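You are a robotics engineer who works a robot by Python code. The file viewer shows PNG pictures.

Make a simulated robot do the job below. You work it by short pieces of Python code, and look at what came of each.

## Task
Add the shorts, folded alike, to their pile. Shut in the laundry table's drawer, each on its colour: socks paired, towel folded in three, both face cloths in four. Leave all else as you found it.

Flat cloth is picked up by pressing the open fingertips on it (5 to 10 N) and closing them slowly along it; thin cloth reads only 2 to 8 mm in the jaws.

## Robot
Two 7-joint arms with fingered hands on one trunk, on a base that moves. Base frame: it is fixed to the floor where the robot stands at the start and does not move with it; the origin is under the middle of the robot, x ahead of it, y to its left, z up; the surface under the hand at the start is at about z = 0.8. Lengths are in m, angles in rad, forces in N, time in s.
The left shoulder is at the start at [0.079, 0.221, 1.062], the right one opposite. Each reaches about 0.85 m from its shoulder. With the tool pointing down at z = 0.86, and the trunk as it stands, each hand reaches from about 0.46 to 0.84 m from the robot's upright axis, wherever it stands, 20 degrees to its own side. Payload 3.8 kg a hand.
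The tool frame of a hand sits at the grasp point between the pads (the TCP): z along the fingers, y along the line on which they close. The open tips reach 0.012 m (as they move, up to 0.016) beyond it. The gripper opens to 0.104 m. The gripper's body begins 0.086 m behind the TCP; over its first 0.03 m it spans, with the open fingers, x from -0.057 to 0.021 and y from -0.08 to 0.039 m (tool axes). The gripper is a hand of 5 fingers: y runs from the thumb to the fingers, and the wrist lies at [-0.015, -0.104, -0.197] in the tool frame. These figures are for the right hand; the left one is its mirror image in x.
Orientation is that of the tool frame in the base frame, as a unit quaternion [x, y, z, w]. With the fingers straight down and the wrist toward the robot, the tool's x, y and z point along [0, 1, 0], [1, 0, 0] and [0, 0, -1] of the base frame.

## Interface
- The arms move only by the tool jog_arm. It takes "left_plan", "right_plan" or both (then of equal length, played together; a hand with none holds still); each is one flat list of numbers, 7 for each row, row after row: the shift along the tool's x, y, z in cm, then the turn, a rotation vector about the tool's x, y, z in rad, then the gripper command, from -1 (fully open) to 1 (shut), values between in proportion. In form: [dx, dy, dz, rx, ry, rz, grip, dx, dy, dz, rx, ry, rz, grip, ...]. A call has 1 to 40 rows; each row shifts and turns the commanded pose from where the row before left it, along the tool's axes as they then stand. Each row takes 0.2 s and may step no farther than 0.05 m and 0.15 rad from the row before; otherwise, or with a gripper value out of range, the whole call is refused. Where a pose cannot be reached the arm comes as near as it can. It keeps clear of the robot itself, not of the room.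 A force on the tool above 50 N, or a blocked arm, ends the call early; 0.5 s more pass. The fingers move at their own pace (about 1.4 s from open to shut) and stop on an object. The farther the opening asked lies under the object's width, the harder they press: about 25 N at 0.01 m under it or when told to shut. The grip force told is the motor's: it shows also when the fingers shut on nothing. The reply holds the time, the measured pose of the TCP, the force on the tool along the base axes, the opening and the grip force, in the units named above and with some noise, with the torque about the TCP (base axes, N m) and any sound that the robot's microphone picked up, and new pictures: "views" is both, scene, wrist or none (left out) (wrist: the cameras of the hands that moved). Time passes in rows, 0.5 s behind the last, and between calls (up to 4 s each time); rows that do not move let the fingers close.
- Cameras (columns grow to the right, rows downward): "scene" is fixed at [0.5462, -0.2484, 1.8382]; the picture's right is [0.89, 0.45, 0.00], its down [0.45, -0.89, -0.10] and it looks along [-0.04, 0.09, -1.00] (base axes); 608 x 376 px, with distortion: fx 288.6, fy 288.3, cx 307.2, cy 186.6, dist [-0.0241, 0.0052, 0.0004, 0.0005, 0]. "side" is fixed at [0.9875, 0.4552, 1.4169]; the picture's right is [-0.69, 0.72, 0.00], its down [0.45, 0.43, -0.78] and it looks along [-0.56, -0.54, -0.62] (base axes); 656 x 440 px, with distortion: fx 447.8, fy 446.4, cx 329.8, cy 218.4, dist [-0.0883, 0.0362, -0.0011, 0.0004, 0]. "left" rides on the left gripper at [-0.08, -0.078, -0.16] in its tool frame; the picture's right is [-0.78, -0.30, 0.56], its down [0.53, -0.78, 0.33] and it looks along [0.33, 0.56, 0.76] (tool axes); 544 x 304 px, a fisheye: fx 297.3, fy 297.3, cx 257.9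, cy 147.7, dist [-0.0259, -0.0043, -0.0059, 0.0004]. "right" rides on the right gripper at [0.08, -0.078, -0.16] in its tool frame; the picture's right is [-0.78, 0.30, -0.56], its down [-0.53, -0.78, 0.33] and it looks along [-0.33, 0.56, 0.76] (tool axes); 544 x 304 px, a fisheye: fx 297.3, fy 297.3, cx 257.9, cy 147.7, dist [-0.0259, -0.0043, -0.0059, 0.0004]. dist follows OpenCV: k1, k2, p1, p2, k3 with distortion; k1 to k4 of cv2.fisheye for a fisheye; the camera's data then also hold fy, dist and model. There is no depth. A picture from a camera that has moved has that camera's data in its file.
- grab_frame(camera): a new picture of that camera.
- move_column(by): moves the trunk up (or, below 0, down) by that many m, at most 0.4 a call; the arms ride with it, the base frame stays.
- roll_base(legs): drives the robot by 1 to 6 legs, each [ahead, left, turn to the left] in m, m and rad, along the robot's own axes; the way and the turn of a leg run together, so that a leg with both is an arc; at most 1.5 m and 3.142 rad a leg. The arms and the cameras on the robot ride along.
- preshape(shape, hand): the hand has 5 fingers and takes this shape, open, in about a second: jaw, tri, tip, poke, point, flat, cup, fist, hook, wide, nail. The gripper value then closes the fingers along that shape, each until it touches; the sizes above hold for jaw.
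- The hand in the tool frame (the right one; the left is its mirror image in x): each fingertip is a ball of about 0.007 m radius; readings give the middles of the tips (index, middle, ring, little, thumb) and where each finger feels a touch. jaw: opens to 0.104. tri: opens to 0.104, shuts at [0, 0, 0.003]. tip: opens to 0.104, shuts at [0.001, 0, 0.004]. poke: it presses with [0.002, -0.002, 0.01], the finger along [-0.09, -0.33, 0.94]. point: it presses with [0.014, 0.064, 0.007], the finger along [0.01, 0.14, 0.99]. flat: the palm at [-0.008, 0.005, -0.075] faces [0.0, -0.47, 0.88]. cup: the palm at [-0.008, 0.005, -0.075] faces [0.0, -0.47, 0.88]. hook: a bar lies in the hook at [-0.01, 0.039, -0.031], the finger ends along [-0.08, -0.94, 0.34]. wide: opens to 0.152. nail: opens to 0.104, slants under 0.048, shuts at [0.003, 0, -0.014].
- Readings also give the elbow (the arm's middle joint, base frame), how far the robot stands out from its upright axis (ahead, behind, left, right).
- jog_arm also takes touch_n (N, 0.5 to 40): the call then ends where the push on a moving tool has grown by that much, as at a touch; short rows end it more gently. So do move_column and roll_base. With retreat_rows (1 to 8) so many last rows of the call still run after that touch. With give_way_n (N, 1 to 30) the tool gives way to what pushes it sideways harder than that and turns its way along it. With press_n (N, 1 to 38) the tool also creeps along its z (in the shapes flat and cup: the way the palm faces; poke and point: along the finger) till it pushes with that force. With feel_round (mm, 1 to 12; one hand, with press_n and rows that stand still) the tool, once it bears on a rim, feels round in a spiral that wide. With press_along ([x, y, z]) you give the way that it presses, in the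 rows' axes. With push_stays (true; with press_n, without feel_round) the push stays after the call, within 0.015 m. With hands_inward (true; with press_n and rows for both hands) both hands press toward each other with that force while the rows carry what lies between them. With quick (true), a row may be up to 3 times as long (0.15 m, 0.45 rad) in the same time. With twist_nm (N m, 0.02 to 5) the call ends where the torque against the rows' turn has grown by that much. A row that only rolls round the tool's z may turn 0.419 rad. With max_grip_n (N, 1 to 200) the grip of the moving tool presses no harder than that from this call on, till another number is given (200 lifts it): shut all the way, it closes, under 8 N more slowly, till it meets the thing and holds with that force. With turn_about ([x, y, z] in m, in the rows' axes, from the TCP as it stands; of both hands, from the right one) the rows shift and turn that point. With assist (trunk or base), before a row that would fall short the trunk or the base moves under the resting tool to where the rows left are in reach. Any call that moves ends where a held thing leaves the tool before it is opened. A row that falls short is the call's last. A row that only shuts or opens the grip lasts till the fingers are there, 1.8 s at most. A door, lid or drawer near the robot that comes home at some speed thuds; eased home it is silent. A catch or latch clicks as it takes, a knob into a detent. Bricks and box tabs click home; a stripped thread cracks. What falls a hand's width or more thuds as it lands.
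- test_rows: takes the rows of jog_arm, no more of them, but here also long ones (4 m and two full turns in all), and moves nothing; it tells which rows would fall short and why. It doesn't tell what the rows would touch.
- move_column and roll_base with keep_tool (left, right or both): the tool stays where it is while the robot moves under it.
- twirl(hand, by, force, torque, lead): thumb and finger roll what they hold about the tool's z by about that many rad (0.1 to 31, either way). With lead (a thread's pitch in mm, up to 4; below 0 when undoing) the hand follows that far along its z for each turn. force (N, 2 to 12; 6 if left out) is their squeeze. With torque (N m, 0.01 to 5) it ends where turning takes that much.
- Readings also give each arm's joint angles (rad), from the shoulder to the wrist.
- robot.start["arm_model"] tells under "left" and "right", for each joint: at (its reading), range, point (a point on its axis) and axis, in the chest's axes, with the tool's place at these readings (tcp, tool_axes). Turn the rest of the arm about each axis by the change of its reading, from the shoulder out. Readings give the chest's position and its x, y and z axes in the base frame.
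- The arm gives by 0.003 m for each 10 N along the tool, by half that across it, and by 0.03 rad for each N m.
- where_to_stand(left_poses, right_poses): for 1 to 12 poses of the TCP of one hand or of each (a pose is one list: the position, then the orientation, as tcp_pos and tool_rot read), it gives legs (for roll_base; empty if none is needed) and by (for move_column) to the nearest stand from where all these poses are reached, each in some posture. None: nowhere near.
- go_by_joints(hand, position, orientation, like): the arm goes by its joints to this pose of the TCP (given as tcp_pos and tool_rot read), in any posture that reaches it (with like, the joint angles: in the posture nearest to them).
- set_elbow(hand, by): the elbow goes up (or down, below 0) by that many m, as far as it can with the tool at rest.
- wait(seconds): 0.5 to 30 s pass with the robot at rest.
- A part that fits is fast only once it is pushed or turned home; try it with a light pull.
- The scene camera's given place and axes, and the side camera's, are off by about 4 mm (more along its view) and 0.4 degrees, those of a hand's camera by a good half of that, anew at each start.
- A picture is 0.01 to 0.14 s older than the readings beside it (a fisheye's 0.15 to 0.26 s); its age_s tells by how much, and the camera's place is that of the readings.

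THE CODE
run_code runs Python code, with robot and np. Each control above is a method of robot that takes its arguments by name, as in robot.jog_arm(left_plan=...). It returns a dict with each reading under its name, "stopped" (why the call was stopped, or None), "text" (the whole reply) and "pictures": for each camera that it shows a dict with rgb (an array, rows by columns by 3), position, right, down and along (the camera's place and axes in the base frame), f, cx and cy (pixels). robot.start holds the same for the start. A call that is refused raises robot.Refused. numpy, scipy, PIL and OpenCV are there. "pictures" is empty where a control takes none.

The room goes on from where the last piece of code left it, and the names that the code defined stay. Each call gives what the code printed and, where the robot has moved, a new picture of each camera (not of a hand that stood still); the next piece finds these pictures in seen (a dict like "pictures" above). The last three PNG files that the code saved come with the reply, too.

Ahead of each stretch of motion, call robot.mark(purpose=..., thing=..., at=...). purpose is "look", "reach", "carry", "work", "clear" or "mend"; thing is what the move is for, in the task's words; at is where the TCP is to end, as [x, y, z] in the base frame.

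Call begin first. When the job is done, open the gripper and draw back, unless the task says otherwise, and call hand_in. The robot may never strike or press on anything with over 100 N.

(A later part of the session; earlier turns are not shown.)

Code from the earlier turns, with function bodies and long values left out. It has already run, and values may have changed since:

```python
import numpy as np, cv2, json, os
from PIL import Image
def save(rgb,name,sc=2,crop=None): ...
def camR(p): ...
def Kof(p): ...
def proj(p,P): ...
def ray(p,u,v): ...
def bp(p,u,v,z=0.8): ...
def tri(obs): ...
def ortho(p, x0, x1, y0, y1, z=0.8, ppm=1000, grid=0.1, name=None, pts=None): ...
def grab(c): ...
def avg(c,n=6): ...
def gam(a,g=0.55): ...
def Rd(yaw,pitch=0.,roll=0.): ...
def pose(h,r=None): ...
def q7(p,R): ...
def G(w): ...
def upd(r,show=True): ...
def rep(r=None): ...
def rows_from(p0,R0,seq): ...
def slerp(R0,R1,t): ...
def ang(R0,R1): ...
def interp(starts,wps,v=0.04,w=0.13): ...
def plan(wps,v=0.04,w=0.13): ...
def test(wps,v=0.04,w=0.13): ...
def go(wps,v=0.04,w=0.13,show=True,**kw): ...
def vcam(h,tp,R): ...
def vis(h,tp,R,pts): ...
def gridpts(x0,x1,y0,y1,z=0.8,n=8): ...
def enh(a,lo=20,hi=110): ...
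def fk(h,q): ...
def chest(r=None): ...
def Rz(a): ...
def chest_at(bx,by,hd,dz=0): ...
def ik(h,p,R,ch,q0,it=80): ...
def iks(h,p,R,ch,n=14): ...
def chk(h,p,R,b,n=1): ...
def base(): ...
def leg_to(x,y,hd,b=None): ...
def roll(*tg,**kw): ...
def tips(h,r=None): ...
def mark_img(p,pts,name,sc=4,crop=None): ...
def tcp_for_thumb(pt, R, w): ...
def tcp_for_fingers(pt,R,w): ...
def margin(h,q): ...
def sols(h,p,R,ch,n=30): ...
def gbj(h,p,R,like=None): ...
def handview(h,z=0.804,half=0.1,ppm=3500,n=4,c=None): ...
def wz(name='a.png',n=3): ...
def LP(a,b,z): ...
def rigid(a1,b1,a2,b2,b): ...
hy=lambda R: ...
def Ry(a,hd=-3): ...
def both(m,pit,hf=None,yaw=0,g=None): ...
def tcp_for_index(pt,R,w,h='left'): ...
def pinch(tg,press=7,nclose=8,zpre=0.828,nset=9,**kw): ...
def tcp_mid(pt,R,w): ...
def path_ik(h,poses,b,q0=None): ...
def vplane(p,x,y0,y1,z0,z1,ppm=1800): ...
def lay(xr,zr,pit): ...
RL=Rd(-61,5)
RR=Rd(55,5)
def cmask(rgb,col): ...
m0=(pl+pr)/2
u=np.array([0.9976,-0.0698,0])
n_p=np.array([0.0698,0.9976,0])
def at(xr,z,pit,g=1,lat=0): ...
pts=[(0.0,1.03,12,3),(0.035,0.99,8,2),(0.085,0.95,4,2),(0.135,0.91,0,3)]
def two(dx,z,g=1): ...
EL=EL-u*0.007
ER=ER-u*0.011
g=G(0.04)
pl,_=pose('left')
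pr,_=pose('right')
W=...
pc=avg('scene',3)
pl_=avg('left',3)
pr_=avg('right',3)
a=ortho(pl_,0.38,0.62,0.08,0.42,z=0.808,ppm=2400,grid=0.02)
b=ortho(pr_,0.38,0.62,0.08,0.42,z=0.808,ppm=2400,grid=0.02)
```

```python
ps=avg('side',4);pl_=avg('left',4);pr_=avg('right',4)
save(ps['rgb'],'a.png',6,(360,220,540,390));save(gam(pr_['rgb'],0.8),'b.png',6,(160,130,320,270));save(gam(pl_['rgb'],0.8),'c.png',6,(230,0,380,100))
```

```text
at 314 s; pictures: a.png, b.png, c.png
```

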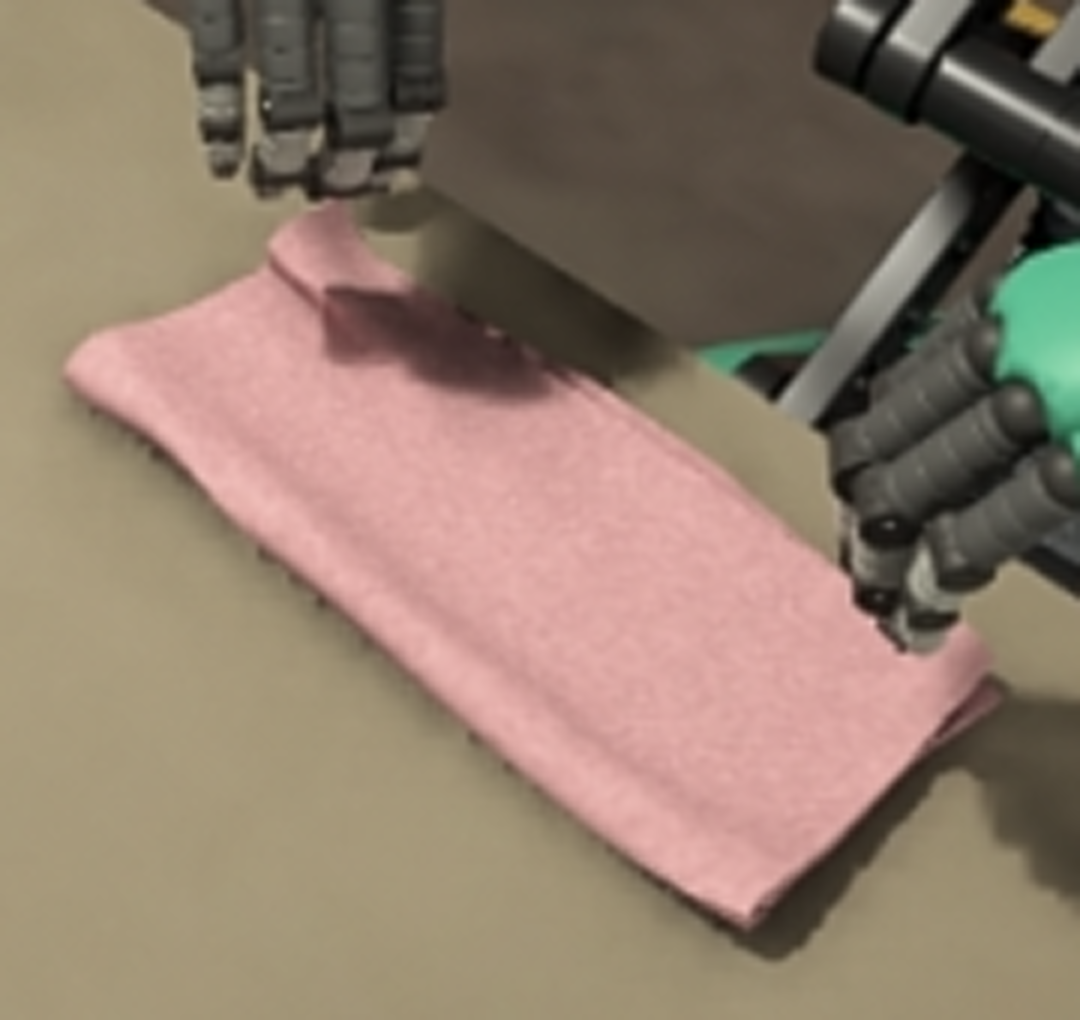

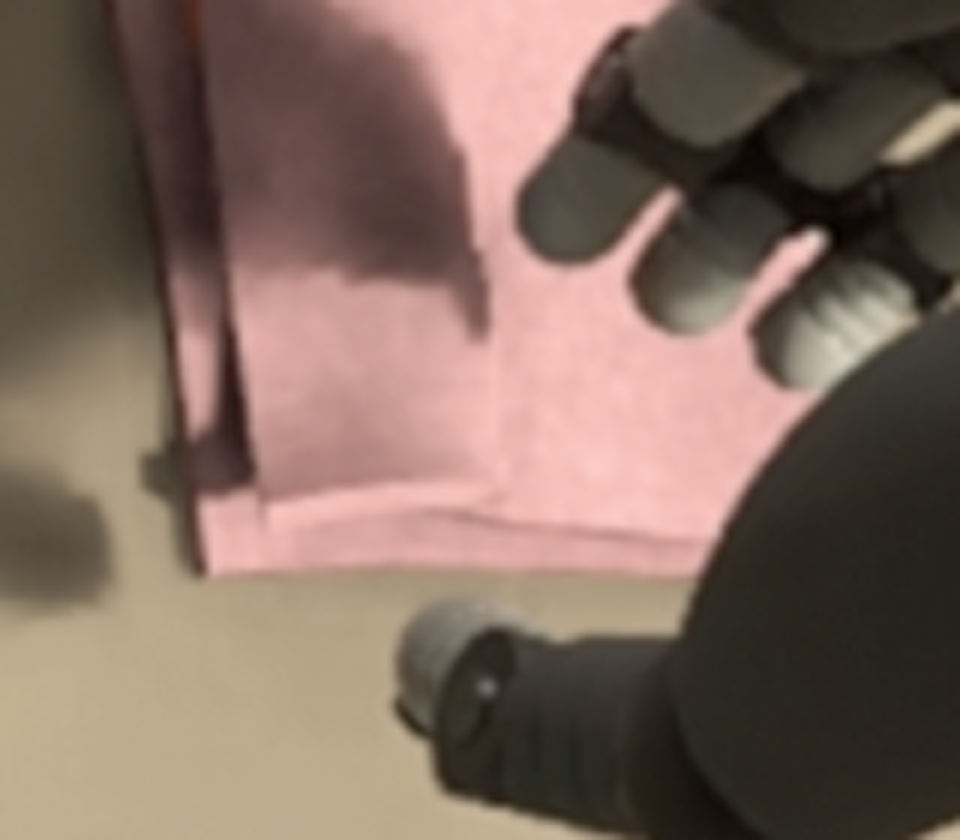

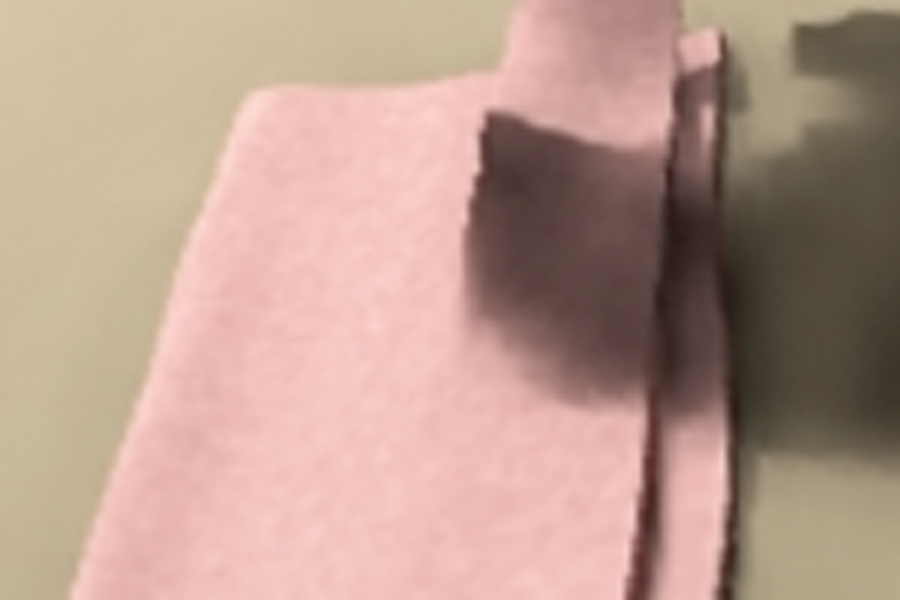

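```python
RL=Rd(-93,7);w=0.045
tl=tcp_for_thumb([0.488,0.377,0.83],RL,w)
Rs=Rd(40,-12)
ts=tcp_for_index([0.482,0.168,0.835],Rs,0.04);print(ts)
robot.mark(purpose='reach',thing='pink face cloth, left end',at=[float(tl[0]),float(tl[1]),0.815])
r=go([{'left':(np.array([tl[0],tl[1],0.858]),RL,G(w)),'right':(ts+[0,0,0.025],Rs,G(0.04)),'n':4},{'left':(np.array([tl[0],tl[1],0.838]),RL,G(w)),'right':(ts+[0,0,0.005],Rs,G(0.04)),'n':2}])
a,_=handview('left',z=0.806,half=0.07,ppm=5000);b,_=handview('right',z=0.81,half=0.07,ppm=5000)
Image.fromarray(gam(np.hstack([a,b]),0.8)).save('a.png')
print(tips('left'),tips('right'))
```

```text
[0.4585 0.1562 0.8445]
t 315.6 stopped: None base [-0.1018, 0.2846, -0.089] chest [-0.0609, 0.2828, 1.0726]
  left [0.4856 0.3486 0.8404] yaw -93.1 z [-0.01 -0.13 -0.99] F [-0.1, 0.1, 0.2] w 0.0442 gf 0.2 elb [0.2272, 0.6316, 0.9418]
  right [0.461  0.1558 0.8503] yaw 40.2 z [-0.17 -0.13 -0.98] F [-0.4, 0.4, 0.0] w 0.0406 gf 0.0 elb [0.1871, -0.1217, 1.0481]
   | left joints allow a turn about the tool's z of: [1.92, -3.84]
   | right joints allow a turn about the tool's z of: [2.618, -1.571]
[[0.4778 0.3203 0.8403]
 [0.4947 0.3174 0.8397]
 [0.5113 0.3165 0.8442]
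 [0.5262 0.317  0.8565]
 [0.4873 0.3779 0.8334]] [[0.4765 0.1772 0.841 ]
 [0.488  0.1645 0.8412]
 [0.4982 0.1523 0.8438]
 [0.5128 0.1435 0.8553]
 [0.4393 0.1383 0.8537]]
at 316 s; pictures: scene, right, left, side, a.png
```

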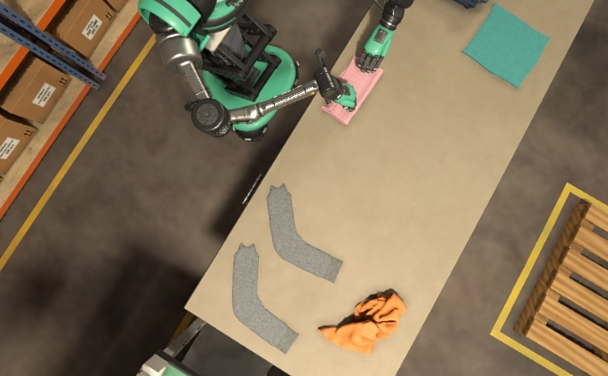

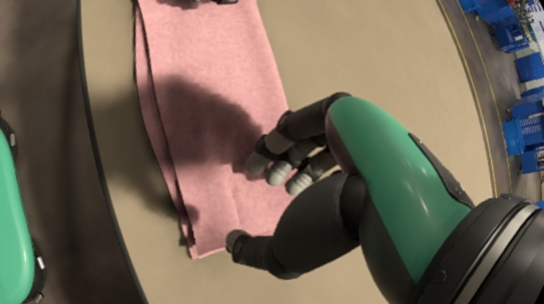

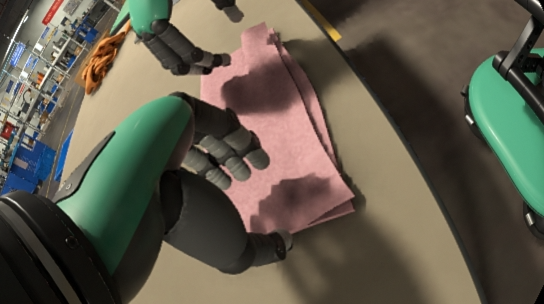

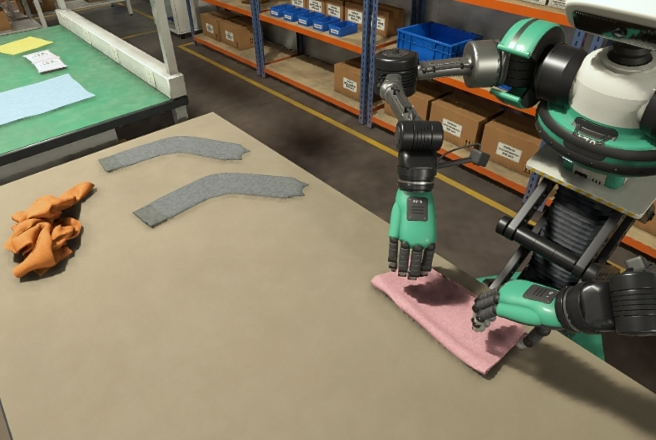

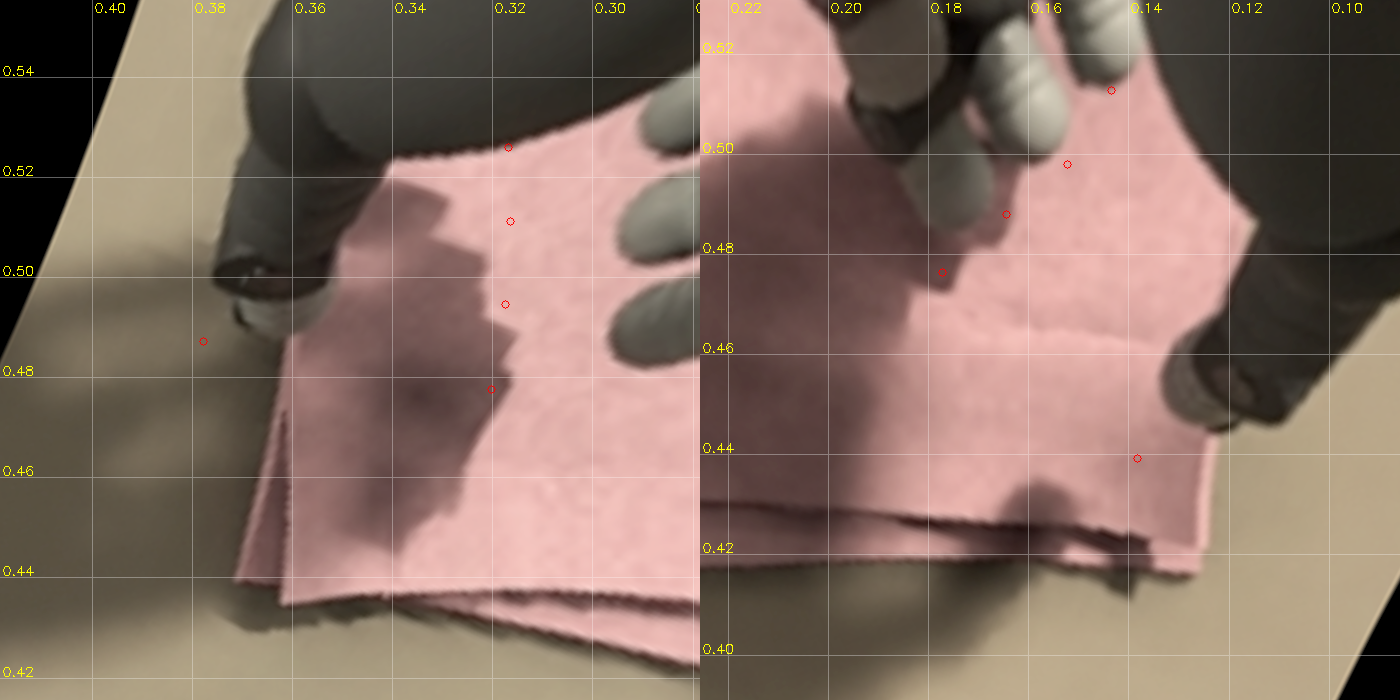

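```python
pl,_=pose('left')
r=pinch({'left':((pl[0]+0.001,pl[1]-0.004),RL,0.006)},press=7,nclose=7,zpre=0.822,nset=7,max_grip_n=15)
robot.mark(purpose='work',thing='pink face cloth: smooth the corner',at=[0.40,0.125,0.825])
s0=tcp_for_index([0.478,0.163,0.8185],Rs,0.04,'right');s1=tcp_for_index([0.418,0.135,0.8175],Rs,0.04,'right')
r=go([{'right':(s0,Rs,None),'n':2},{'right':(s1,Rs,None),'n':5},{'right':(s1+[0.01,-0.03,0.035],Rs,None),'n':2},{'right':(np.array([0.45,-0.01,0.90]),Rd(35,0),None),'n':3}])
ps=avg('side',4);pl_=avg('left',4);pr_=avg('right',4)
save(ps['rgb'],'a.png',6,(360,220,540,390));wz('b.png')
```

```text
pressed {'left': (array([0.4874, 0.3425, 0.8158]), [1.3, 1.3, 6.9], [0.25, 0.02, -0.03])} None
t 321.1 stopped: None base [-0.1018, 0.2846, -0.089] chest [-0.0622, 0.2832, 1.0712]
  left [0.4877 0.3356 0.8133] yaw -93.0 z [-0.   -0.13 -0.99] F [1.0, 1.1, 8.5] w 0.0169 gf 15.2 elb [0.226, 0.6221, 0.9298]
  right [0.4608 0.1555 0.8514] yaw 40.1 z [-0.17 -0.13 -0.98] F [-0.5, -0.3, -0.3] w 0.0406 gf 0.1 elb [0.1898, -0.1245, 1.0468]
   | left joints allow a turn about the tool's z of: [1.92, -3.84]
t 323.9 stopped: None base [-0.1018, 0.2846, -0.089] chest [-0.0623, 0.2829, 1.0713]
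  left [0.4877 0.3356 0.8132] yaw -92.9 z [-0.   -0.13 -0.99] F [-0.1, -0.9, 8.8] w 0.0168 gf 14.5 elb [0.226, 0.6221, 0.9298]
  right [ 0.4491 -0.0141  0.9004] yaw 35.2 z [ 0.  0. -1.] F [0.4, 0.4, -0.1] w 0.0404 gf 0.0 elb [0.0701, -0.2081, 1.0555]
   | right joints allow a turn about the tool's z of: [3.316, -2.443]
at 324 s; pictures: scene, right, left, side, a.png, b.png
```

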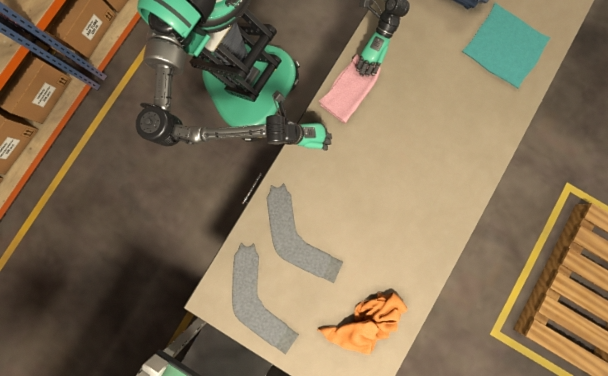

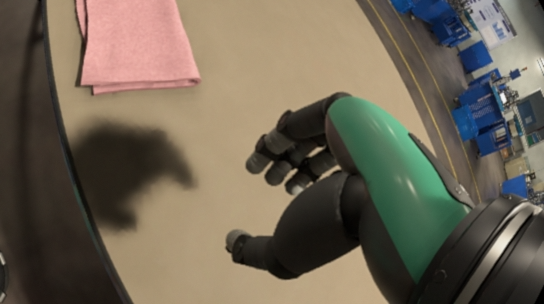

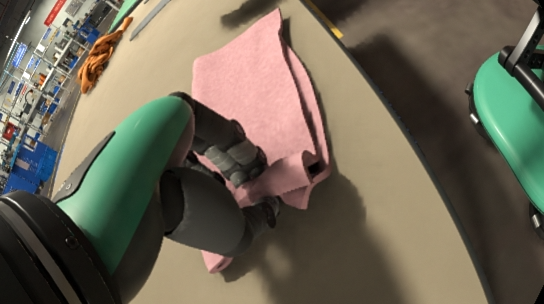

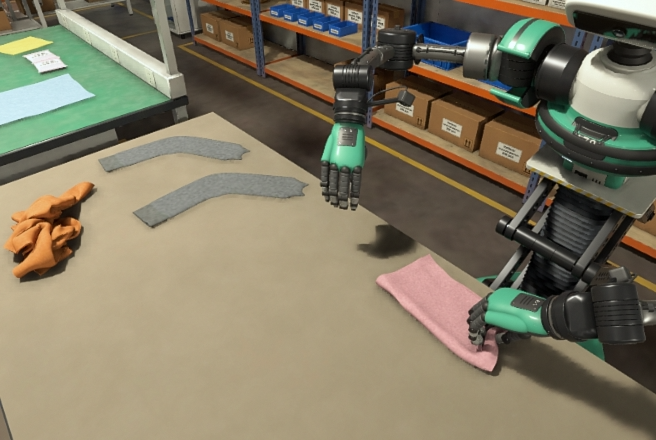

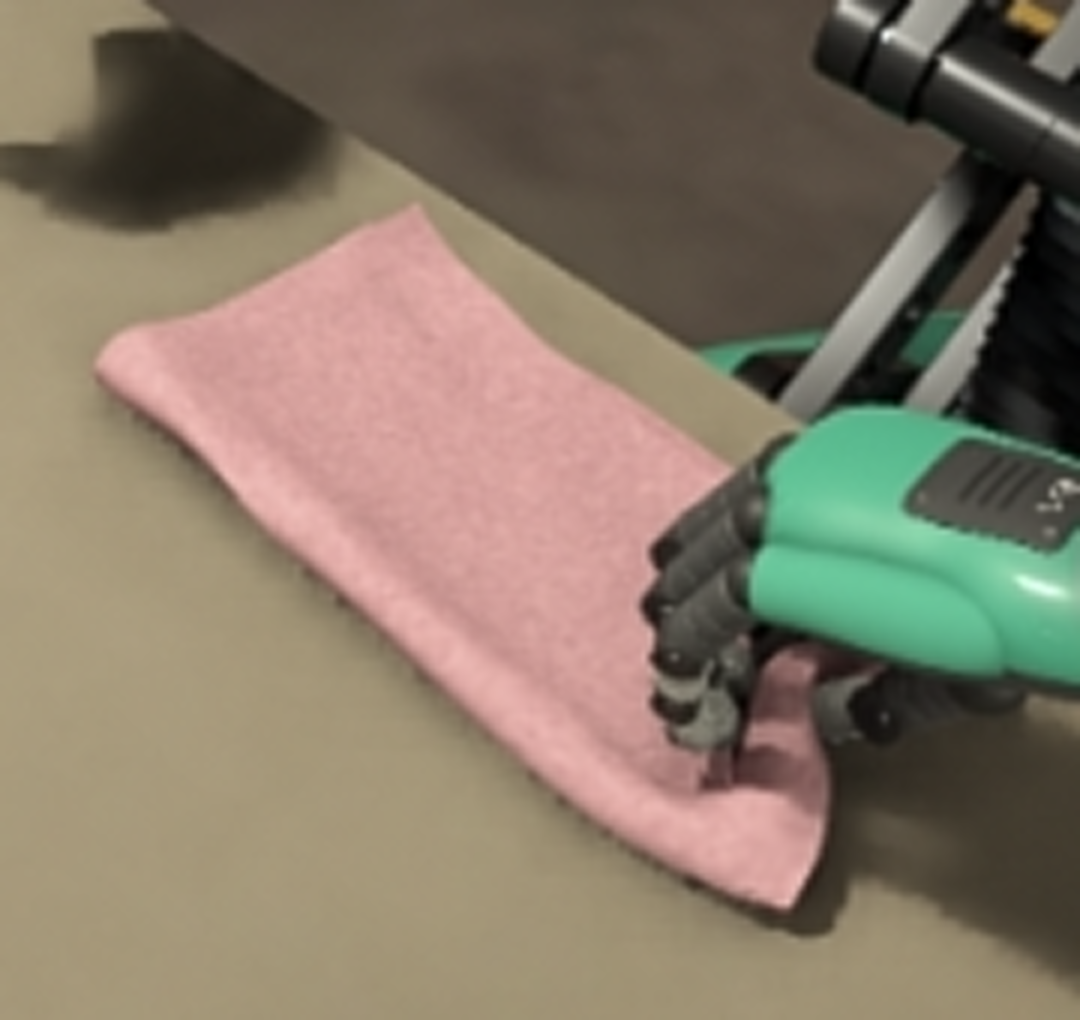

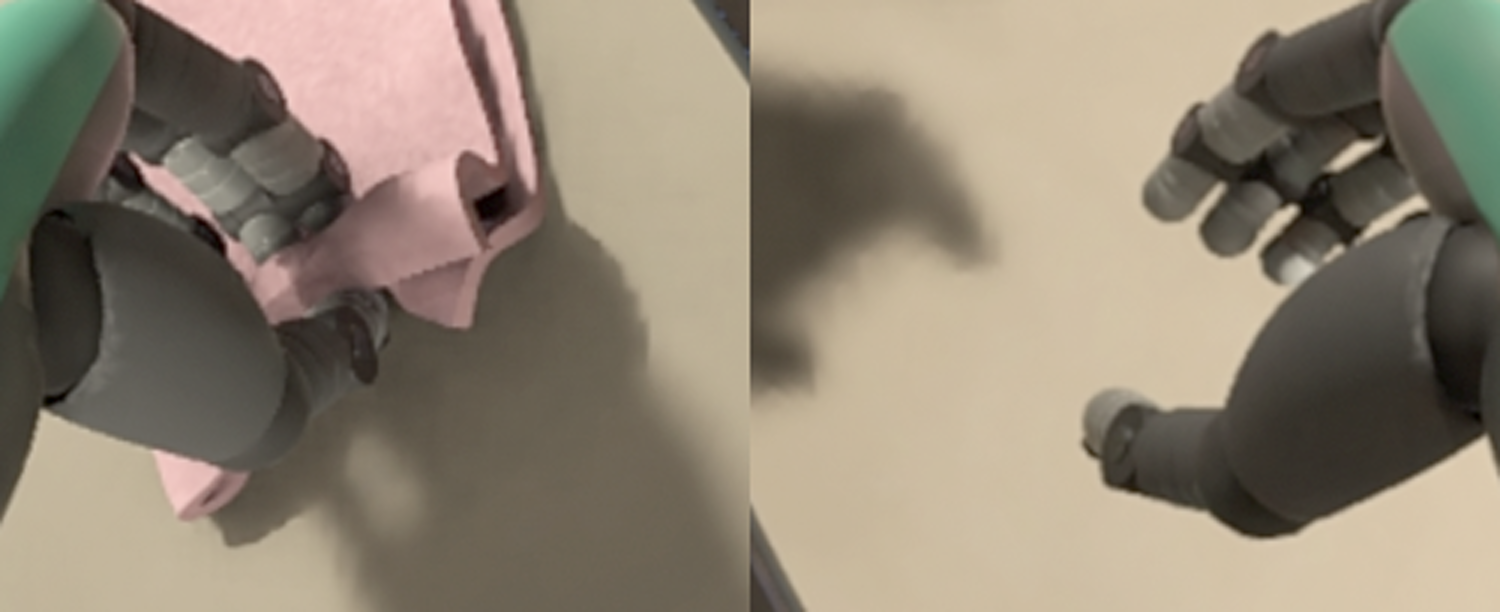

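```python
pc=avg('scene',4)
a=ortho(pl_,0.36,0.60,0.08,0.40,z=0.806,ppm=2500,grid=0.02);b=ortho(pr_,0.36,0.60,0.08,0.40,z=0.806,ppm=2500,grid=0.02)
Image.fromarray(gam(np.hstack([a,b]),0.8)).save('a.png')
ortho(pc,0.36,0.60,0.08,0.40,z=0.806,ppm=2500,grid=0.02,name='b.png');print(tips('left'))
```

```text
[[0.4808 0.3217 0.8115]
 [0.4978 0.3198 0.812 ]
 [0.5145 0.3219 0.8151]
 [0.5301 0.3219 0.827 ]
 [0.4872 0.342  0.8119]]
at 324 s; pictures: a.png, b.png
```

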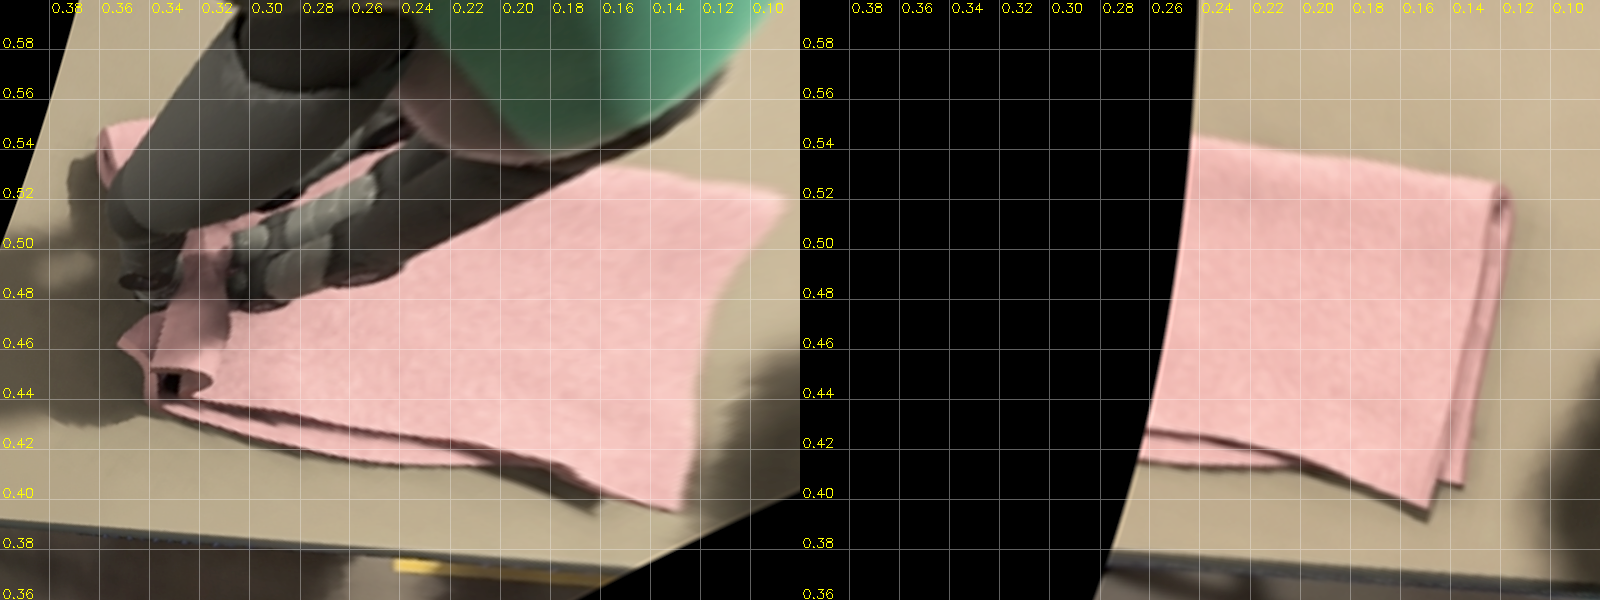

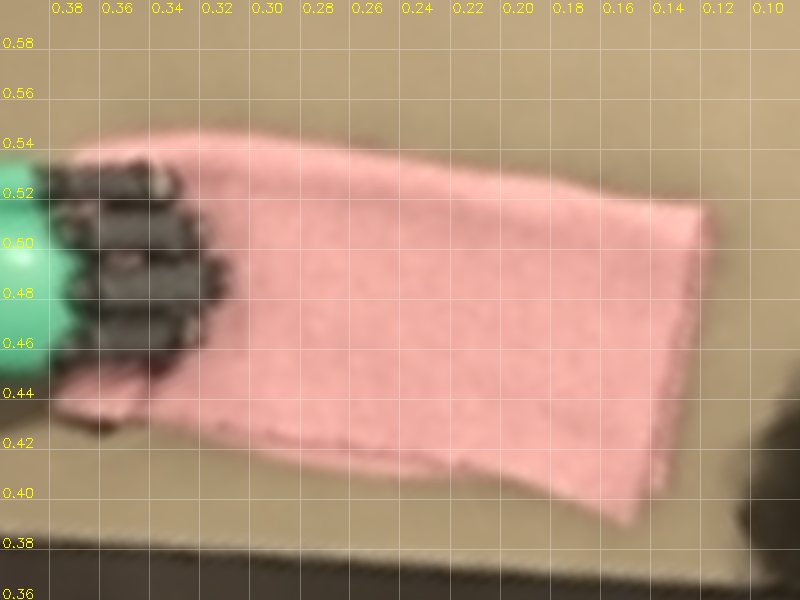

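```python
pl,_=pose('left')
ax=np.array([-0.104,-0.995,0]);ax/=np.linalg.norm(ax)
def arcw(pe):
    P=[(0.008,0.838,7,2),(0.04,0.875,0,2),(0.085,0.895,-0.3*pe,2),(0.13,0.882,-0.6*pe,2),(0.16,0.858,-0.85*pe,2),(0.173,0.84,-pe,2)]
    return [{'left':(np.array([*(pl+ax*s)[:2],z]),Rd(-93-6*s/0.173,p),1),'n':n} for s,z,p,n in P]
for pe in (25,35,45): print(pe);test(arcw(pe))
```

```text
25
every row is in reach
left fingertips at the last pose, as now bent (base frame): [[0.461, 0.154, 0.826], [0.477, 0.15, 0.826], [0.494, 0.149, 0.83], [0.508, 0.14, 0.84], [0.468, 0.169, 0.838]]
35
every row is in reach
left fingertips at the last pose, as now bent (base frame): [[0.461, 0.155, 0.824], [0.478, 0.152, 0.824], [0.495, 0.15, 0.828], [0.508, 0.139, 0.836], [0.468, 0.169, 0.838]]
45
left hand would fall short: row 12 (row 12: joint 2 at its end (1 is at the shoulder); short by 0.003 m and 0.017 rad; the last pose is in reach with the trunk moved by -0.05 m; with assist the robot looks for a place from which the rows are in reach)
left fingertips at the last pose, as now bent (base frame): [[0.461, 0.157, 0.823], [0.478, 0.154, 0.822], [0.495, 0.151, 0.826], [0.508, 0.139, 0.833], [0.468, 0.168, 0.839]]
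at 324 s; pictures: scene, side
```

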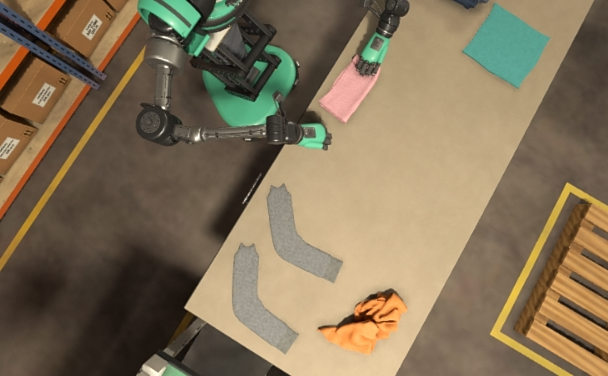

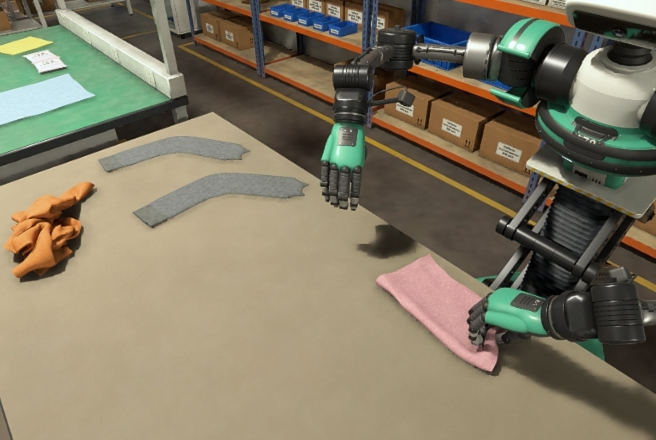

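```python
rep()
robot.mark(purpose='work',thing='pink face cloth: second fold',at=[0.47,0.164,0.84])
r=go(arcw(35))
ps=avg('side',4);pl_=avg('left',4);pr_=avg('right',4);pc=avg('scene',4)
save(ps['rgb'],'a.png',6,(340,200,520,370))
a=ortho(pl_,0.36,0.60,0.06,0.32,z=0.81,ppm=2500,grid=0.02);b=ortho(pr_,0.36,0.60,0.06,0.32,z=0.81,ppm=2500,grid=0.02)
Image.fromarray(gam(np.hstack([a,b]),0.8)).save('b.png')
```

```text
t 323.9 stopped: None base [-0.1018, 0.2846, -0.089] chest [-0.0623, 0.2829, 1.0713]
  left [0.4877 0.3356 0.8132] yaw -92.9 z [-0.   -0.13 -0.99] F [-0.1, -0.9, 8.8] w 0.0168 gf 14.5 elb [0.226, 0.6221, 0.9298]
  right [ 0.4491 -0.0141  0.9004] yaw 35.2 z [ 0.  0. -1.] F [0.4, 0.4, -0.1] w 0.0404 gf 0.0 elb [0.0701, -0.2081, 1.0555]
   | right joints allow a turn about the tool's z of: [3.316, -2.443]
t 326.9 stopped: None base [-0.1019, 0.2846, -0.089] chest [-0.0615, 0.2826, 1.0709]
  left [0.4688 0.161  0.8351] yaw -99.2 z [ 0.09  0.57 -0.82] F [-0.1, -0.2, 0.2] w 0.0126 gf 15.3 elb [0.2667, 0.3825, 1.0445]
  right [ 0.4499 -0.0114  0.8981] yaw 35.1 z [-0. -0. -1.] F [0.7, -0.2, 0.2] w 0.0404 gf 0.0 elb [0.0734, -0.2139, 1.0542]
   | left joints allow a turn about the tool's z of: [0.175, -2.094]
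at 327 s; pictures: scene, left, side, a.png, b.png
```

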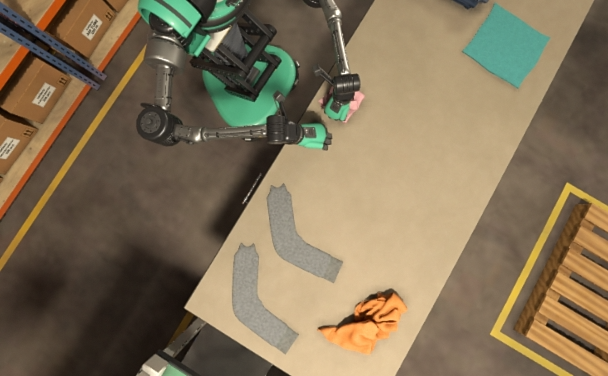

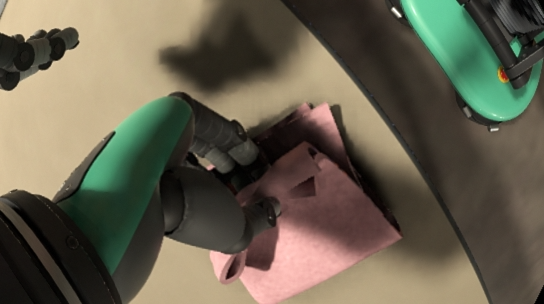

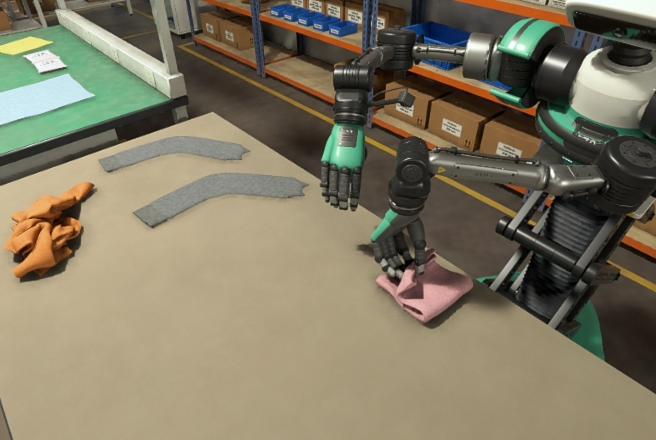

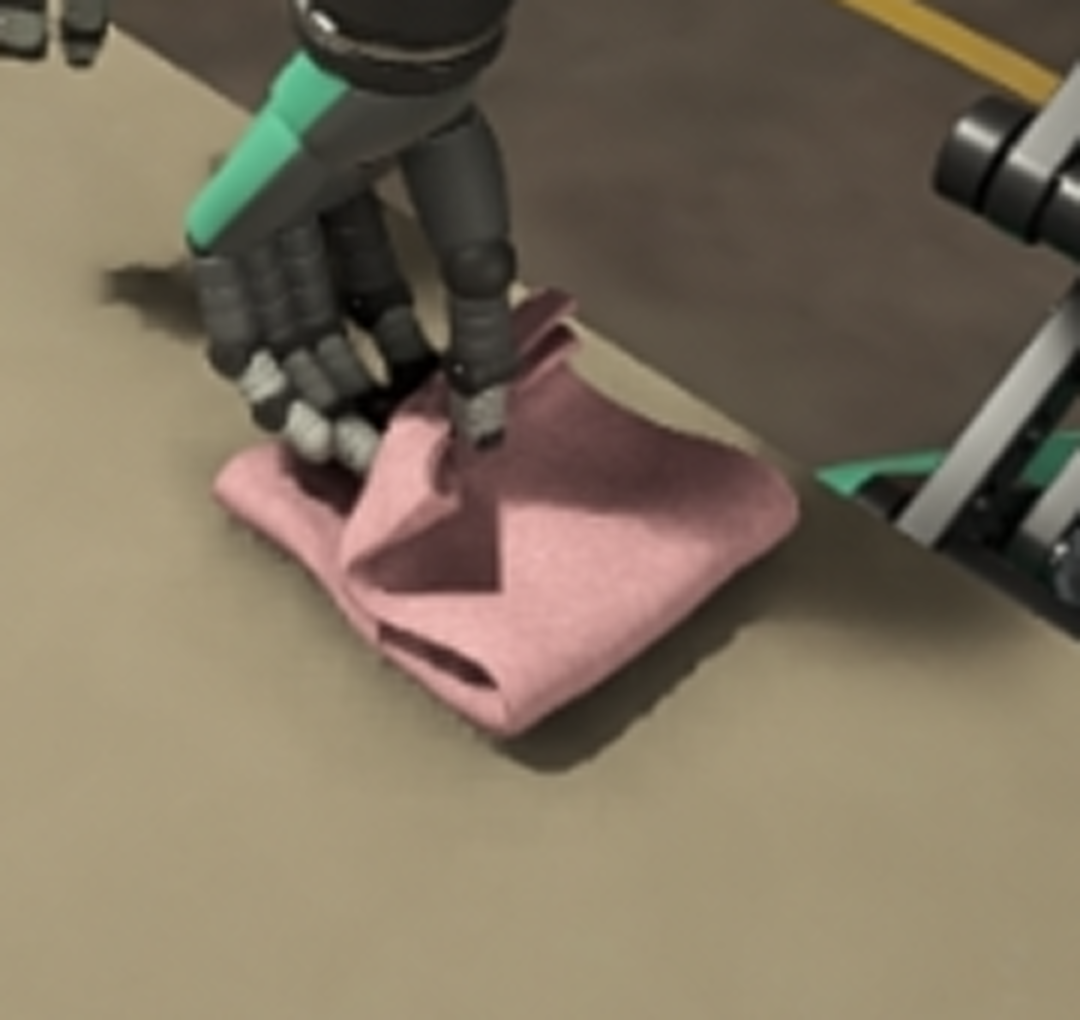

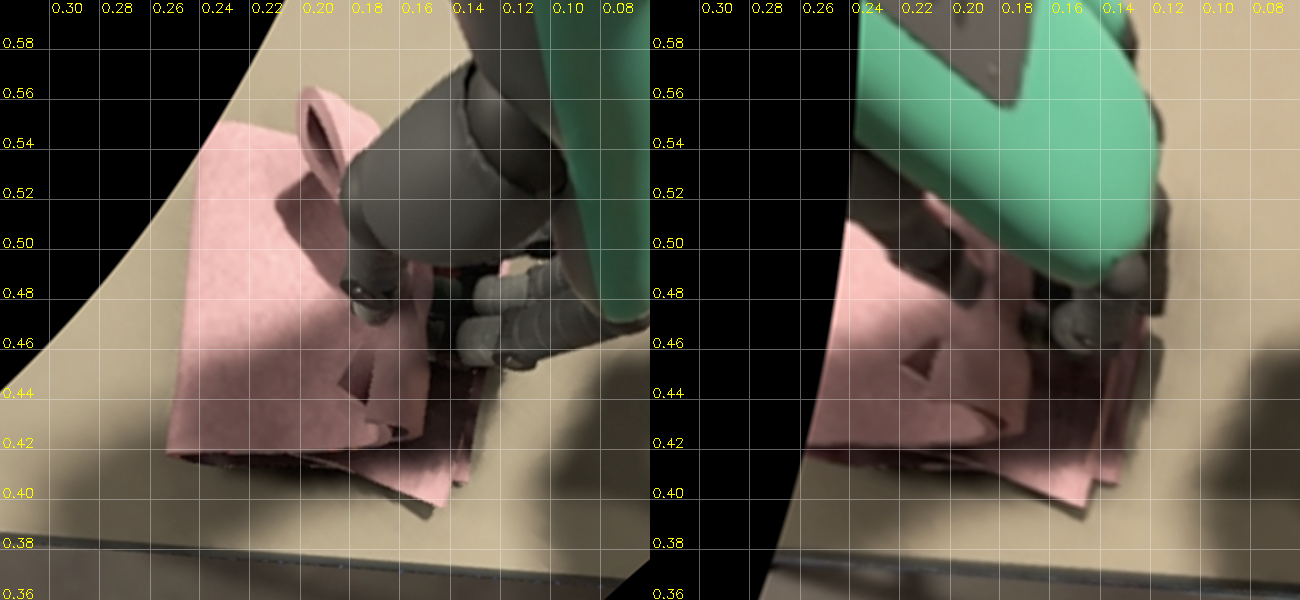

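```python
pl,Rl=pose('left')
robot.mark(purpose='clear',thing='pink face cloth',at=[0.46,0.075,0.87])
g=G(0.036)
p1=pl-Rl[:,1]*0.010+[0,0,0.002]
W=[{'left':(p1,Rl,g),'n':3},
   {'left':(np.array([*(pl+ax*0.022)[:2],0.845]),Rd(-99,-12),g),'n':3},
   {'left':(np.array([*(pl+ax*0.065)[:2],0.842]),Rd(-99,5),g),'n':3},
   {'left':(np.array([*(pl+ax*0.075)[:2],0.875]),Rd(-99,5),g),'right':(np.array([0.45,-0.075,0.91]),Rd(35,0),None),'n':2}]
W[0]['right']=(np.array([0.45,-0.035,0.903]),None,None);W[1]['right']=(np.array([0.45,-0.06,0.908]),None,None);W[2]['right']=(np.array([0.45,-0.075,0.91]),None,None)
test(W)
r=go(W)
ps=avg('side',4);pl_=avg('left',4);pr_=avg('right',4);pc=avg('scene',4)
save(ps['rgb'],'a.png',6,(340,200,520,370))
a=ortho(pl_,0.36,0.60,0.06,0.32,z=0.815,ppm=2500,grid=0.02);b=ortho(pc,0.36,0.60,0.06,0.32,z=0.815,ppm=2500,grid=0.02)
Image.fromarray(gam(np.hstack([a,b]),0.8)).save('b.png')
```

```text
every row is in reach
left fingertips at the last pose, as now bent (base frame): [[0.453, 0.077, 0.873], [0.47, 0.074, 0.873], [0.487, 0.075, 0.875], [0.502, 0.072, 0.888], [0.461, 0.096, 0.873]]
right fingertips at the last pose, as now bent (base frame): [[0.469, -0.055, 0.908], [0.479, -0.069, 0.909], [0.488, -0.082, 0.912], [0.499, -0.094, 0.924], [0.427, -0.092, 0.909]]
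t 329.9 stopped: None base [-0.1018, 0.2846, -0.089] chest [-0.0612, 0.2814, 1.0723]
  left [0.4613 0.0884 0.8756] yaw -99.2 z [-0.01 -0.09 -1.  ] F [0.3, 0.5, -0.5] w 0.0359 gf 0.2 elb [0.284, 0.4552, 1.0217]
  right [ 0.4504 -0.0776  0.9099] yaw 35.1 z [ 0. -0. -1.] F [0.0, 0.1, -0.4] w 0.0404 gf 0.0 elb [0.0545, -0.2188, 1.0568]
   | left joints allow a turn about the tool's z of: [0.349, -2.443]
   | right joints allow a turn about the tool's z of: [3.491, -1.571]
at 330 s; pictures: scene, right, left, side, a.png, b.png
```

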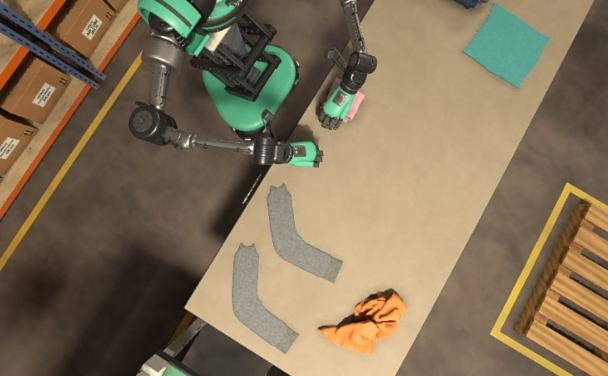

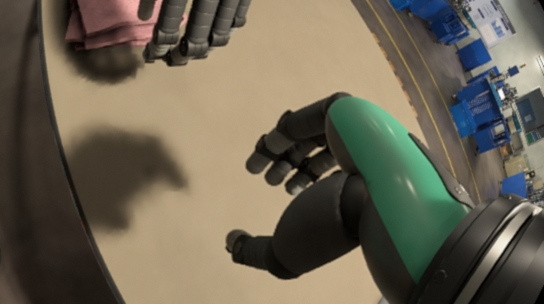

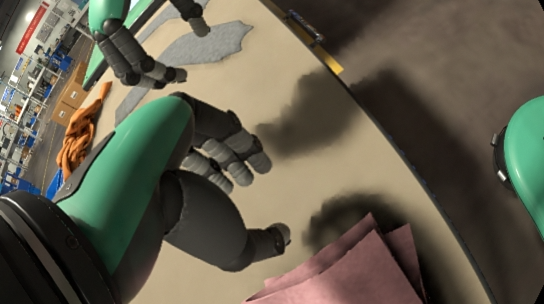

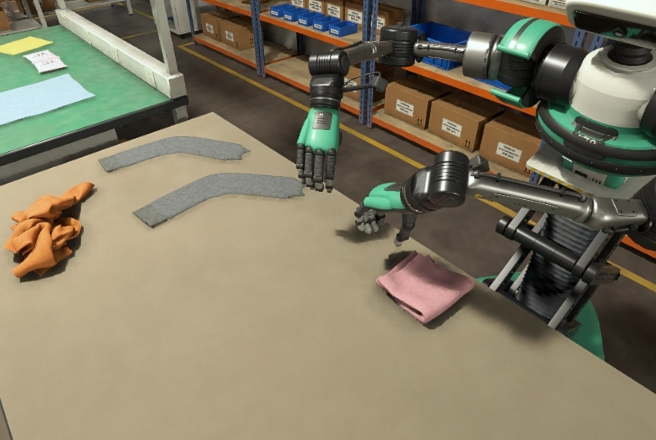

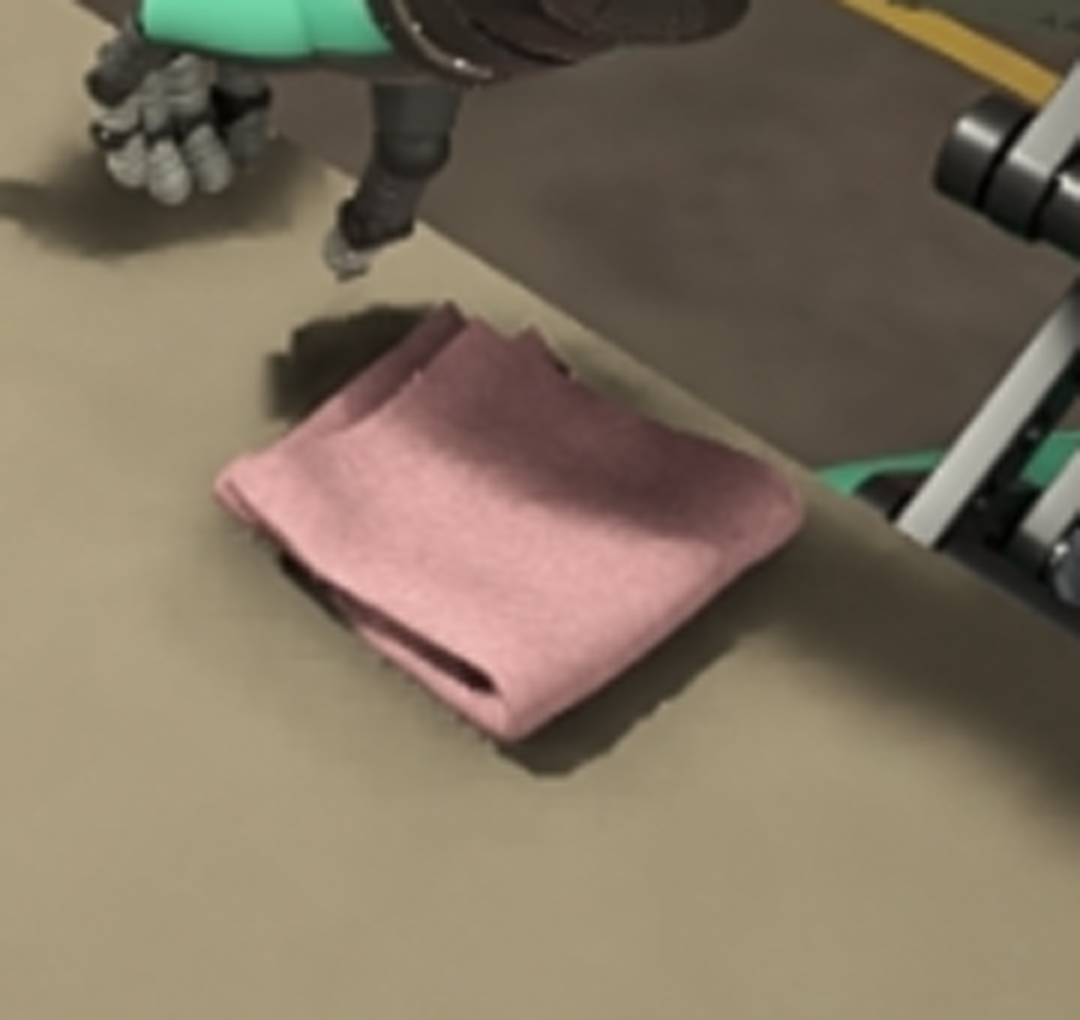

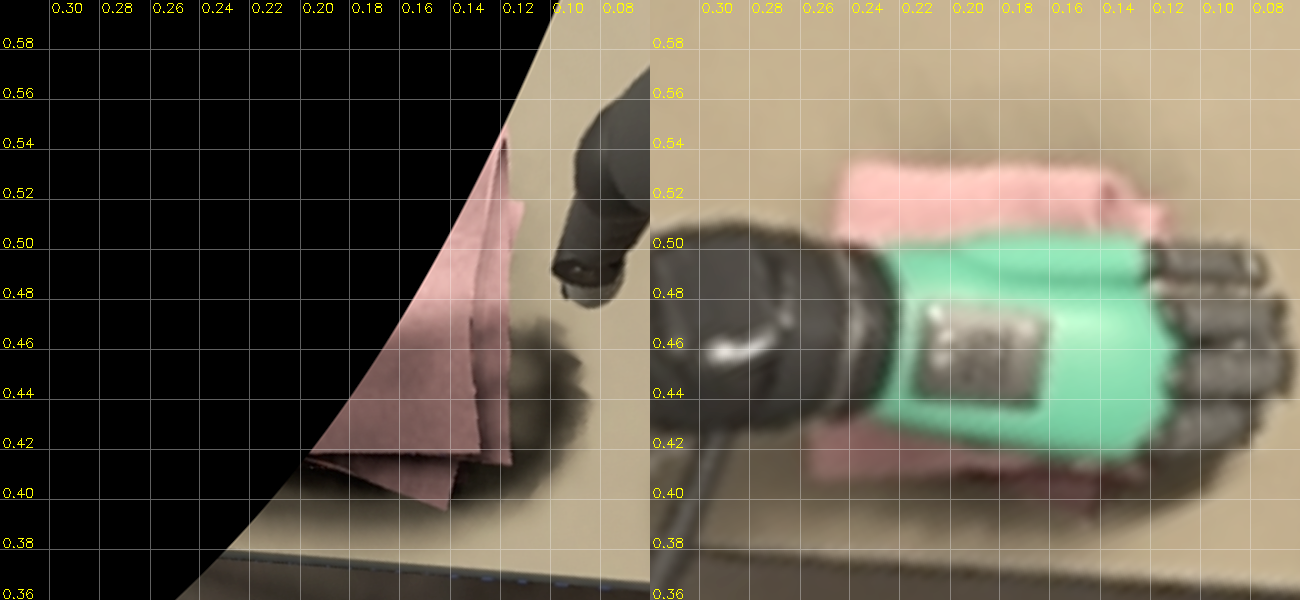

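```python
def rel(b,ahead,left,z):
    return np.array([b[0],b[1],0])+Rz(np.degrees(b[2]))@np.array([ahead,left,z])
b=base();hd=np.degrees(b[2])
robot.mark(purpose='reach',thing='teal face cloth',at=[0.855,0.795,0.81])
w=0.04
r=go([{'left':(rel(b,0.66,0.115,0.915),Rd(hd-58,5),G(w)),'right':(rel(b,0.655,-0.085,0.915),Rd(hd+56,5),G(w)),'n':8}])
r=roll((0.17,0.745,-6.0))
a,_=handview('left',z=0.803,half=0.11,ppm=3200);b_,_=handview('right',z=0.803,half=0.11,ppm=3200)
Image.fromarray(gam(np.hstack([a,b_]),0.8)).save('a.png')
pc=avg('scene',4);ps=avg('side',4)
ortho(pc,0.36,0.60,0.06,0.32,z=0.815,ppm=2500,grid=0.02,name='b.png')
```

```text
t 332.0 stopped: None base [-0.1019, 0.2846, -0.089] chest [-0.0614, 0.2808, 1.0725]
  left [0.5676 0.3415 0.9146] yaw -62.7 z [ 0.04 -0.08 -1.  ] F [-0.1, -0.2, -0.6] w 0.04 gf 0.0 elb [0.2536, 0.6309, 1.0333]
  right [0.5448 0.1438 0.9176] yaw 50.8 z [ 0.05  0.07 -1.  ] F [-0.1, 0.3, 1.3] w 0.0404 gf 0.2 elb [0.1929, -0.1147, 1.0528]
   | left joints allow a turn about the tool's z of: [0.873, -2.793]
   | right joints allow a turn about the tool's z of: [2.618, -0.873]
t 335.4 stopped: None base [0.176, 0.7527, -0.094] chest [0.2158, 0.7465, 1.0723]
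  left [0.8468 0.8052 0.9141] yaw -62.9 z [ 0.04 -0.08 -1.  ] F [0.9, -0.1, 0.9] w 0.04 gf 0.1 elb [0.5364, 1.0977, 1.0336]
  right [0.8245 0.6072 0.9184] yaw 51.0 z [ 0.05  0.07 -1.  ] F [1.2, 0.8, -0.3] w 0.0404 gf 0.1 elb [0.4726, 0.35, 1.0541]
at 335 s; pictures: scene, right, left, side, a.png, b.png
```

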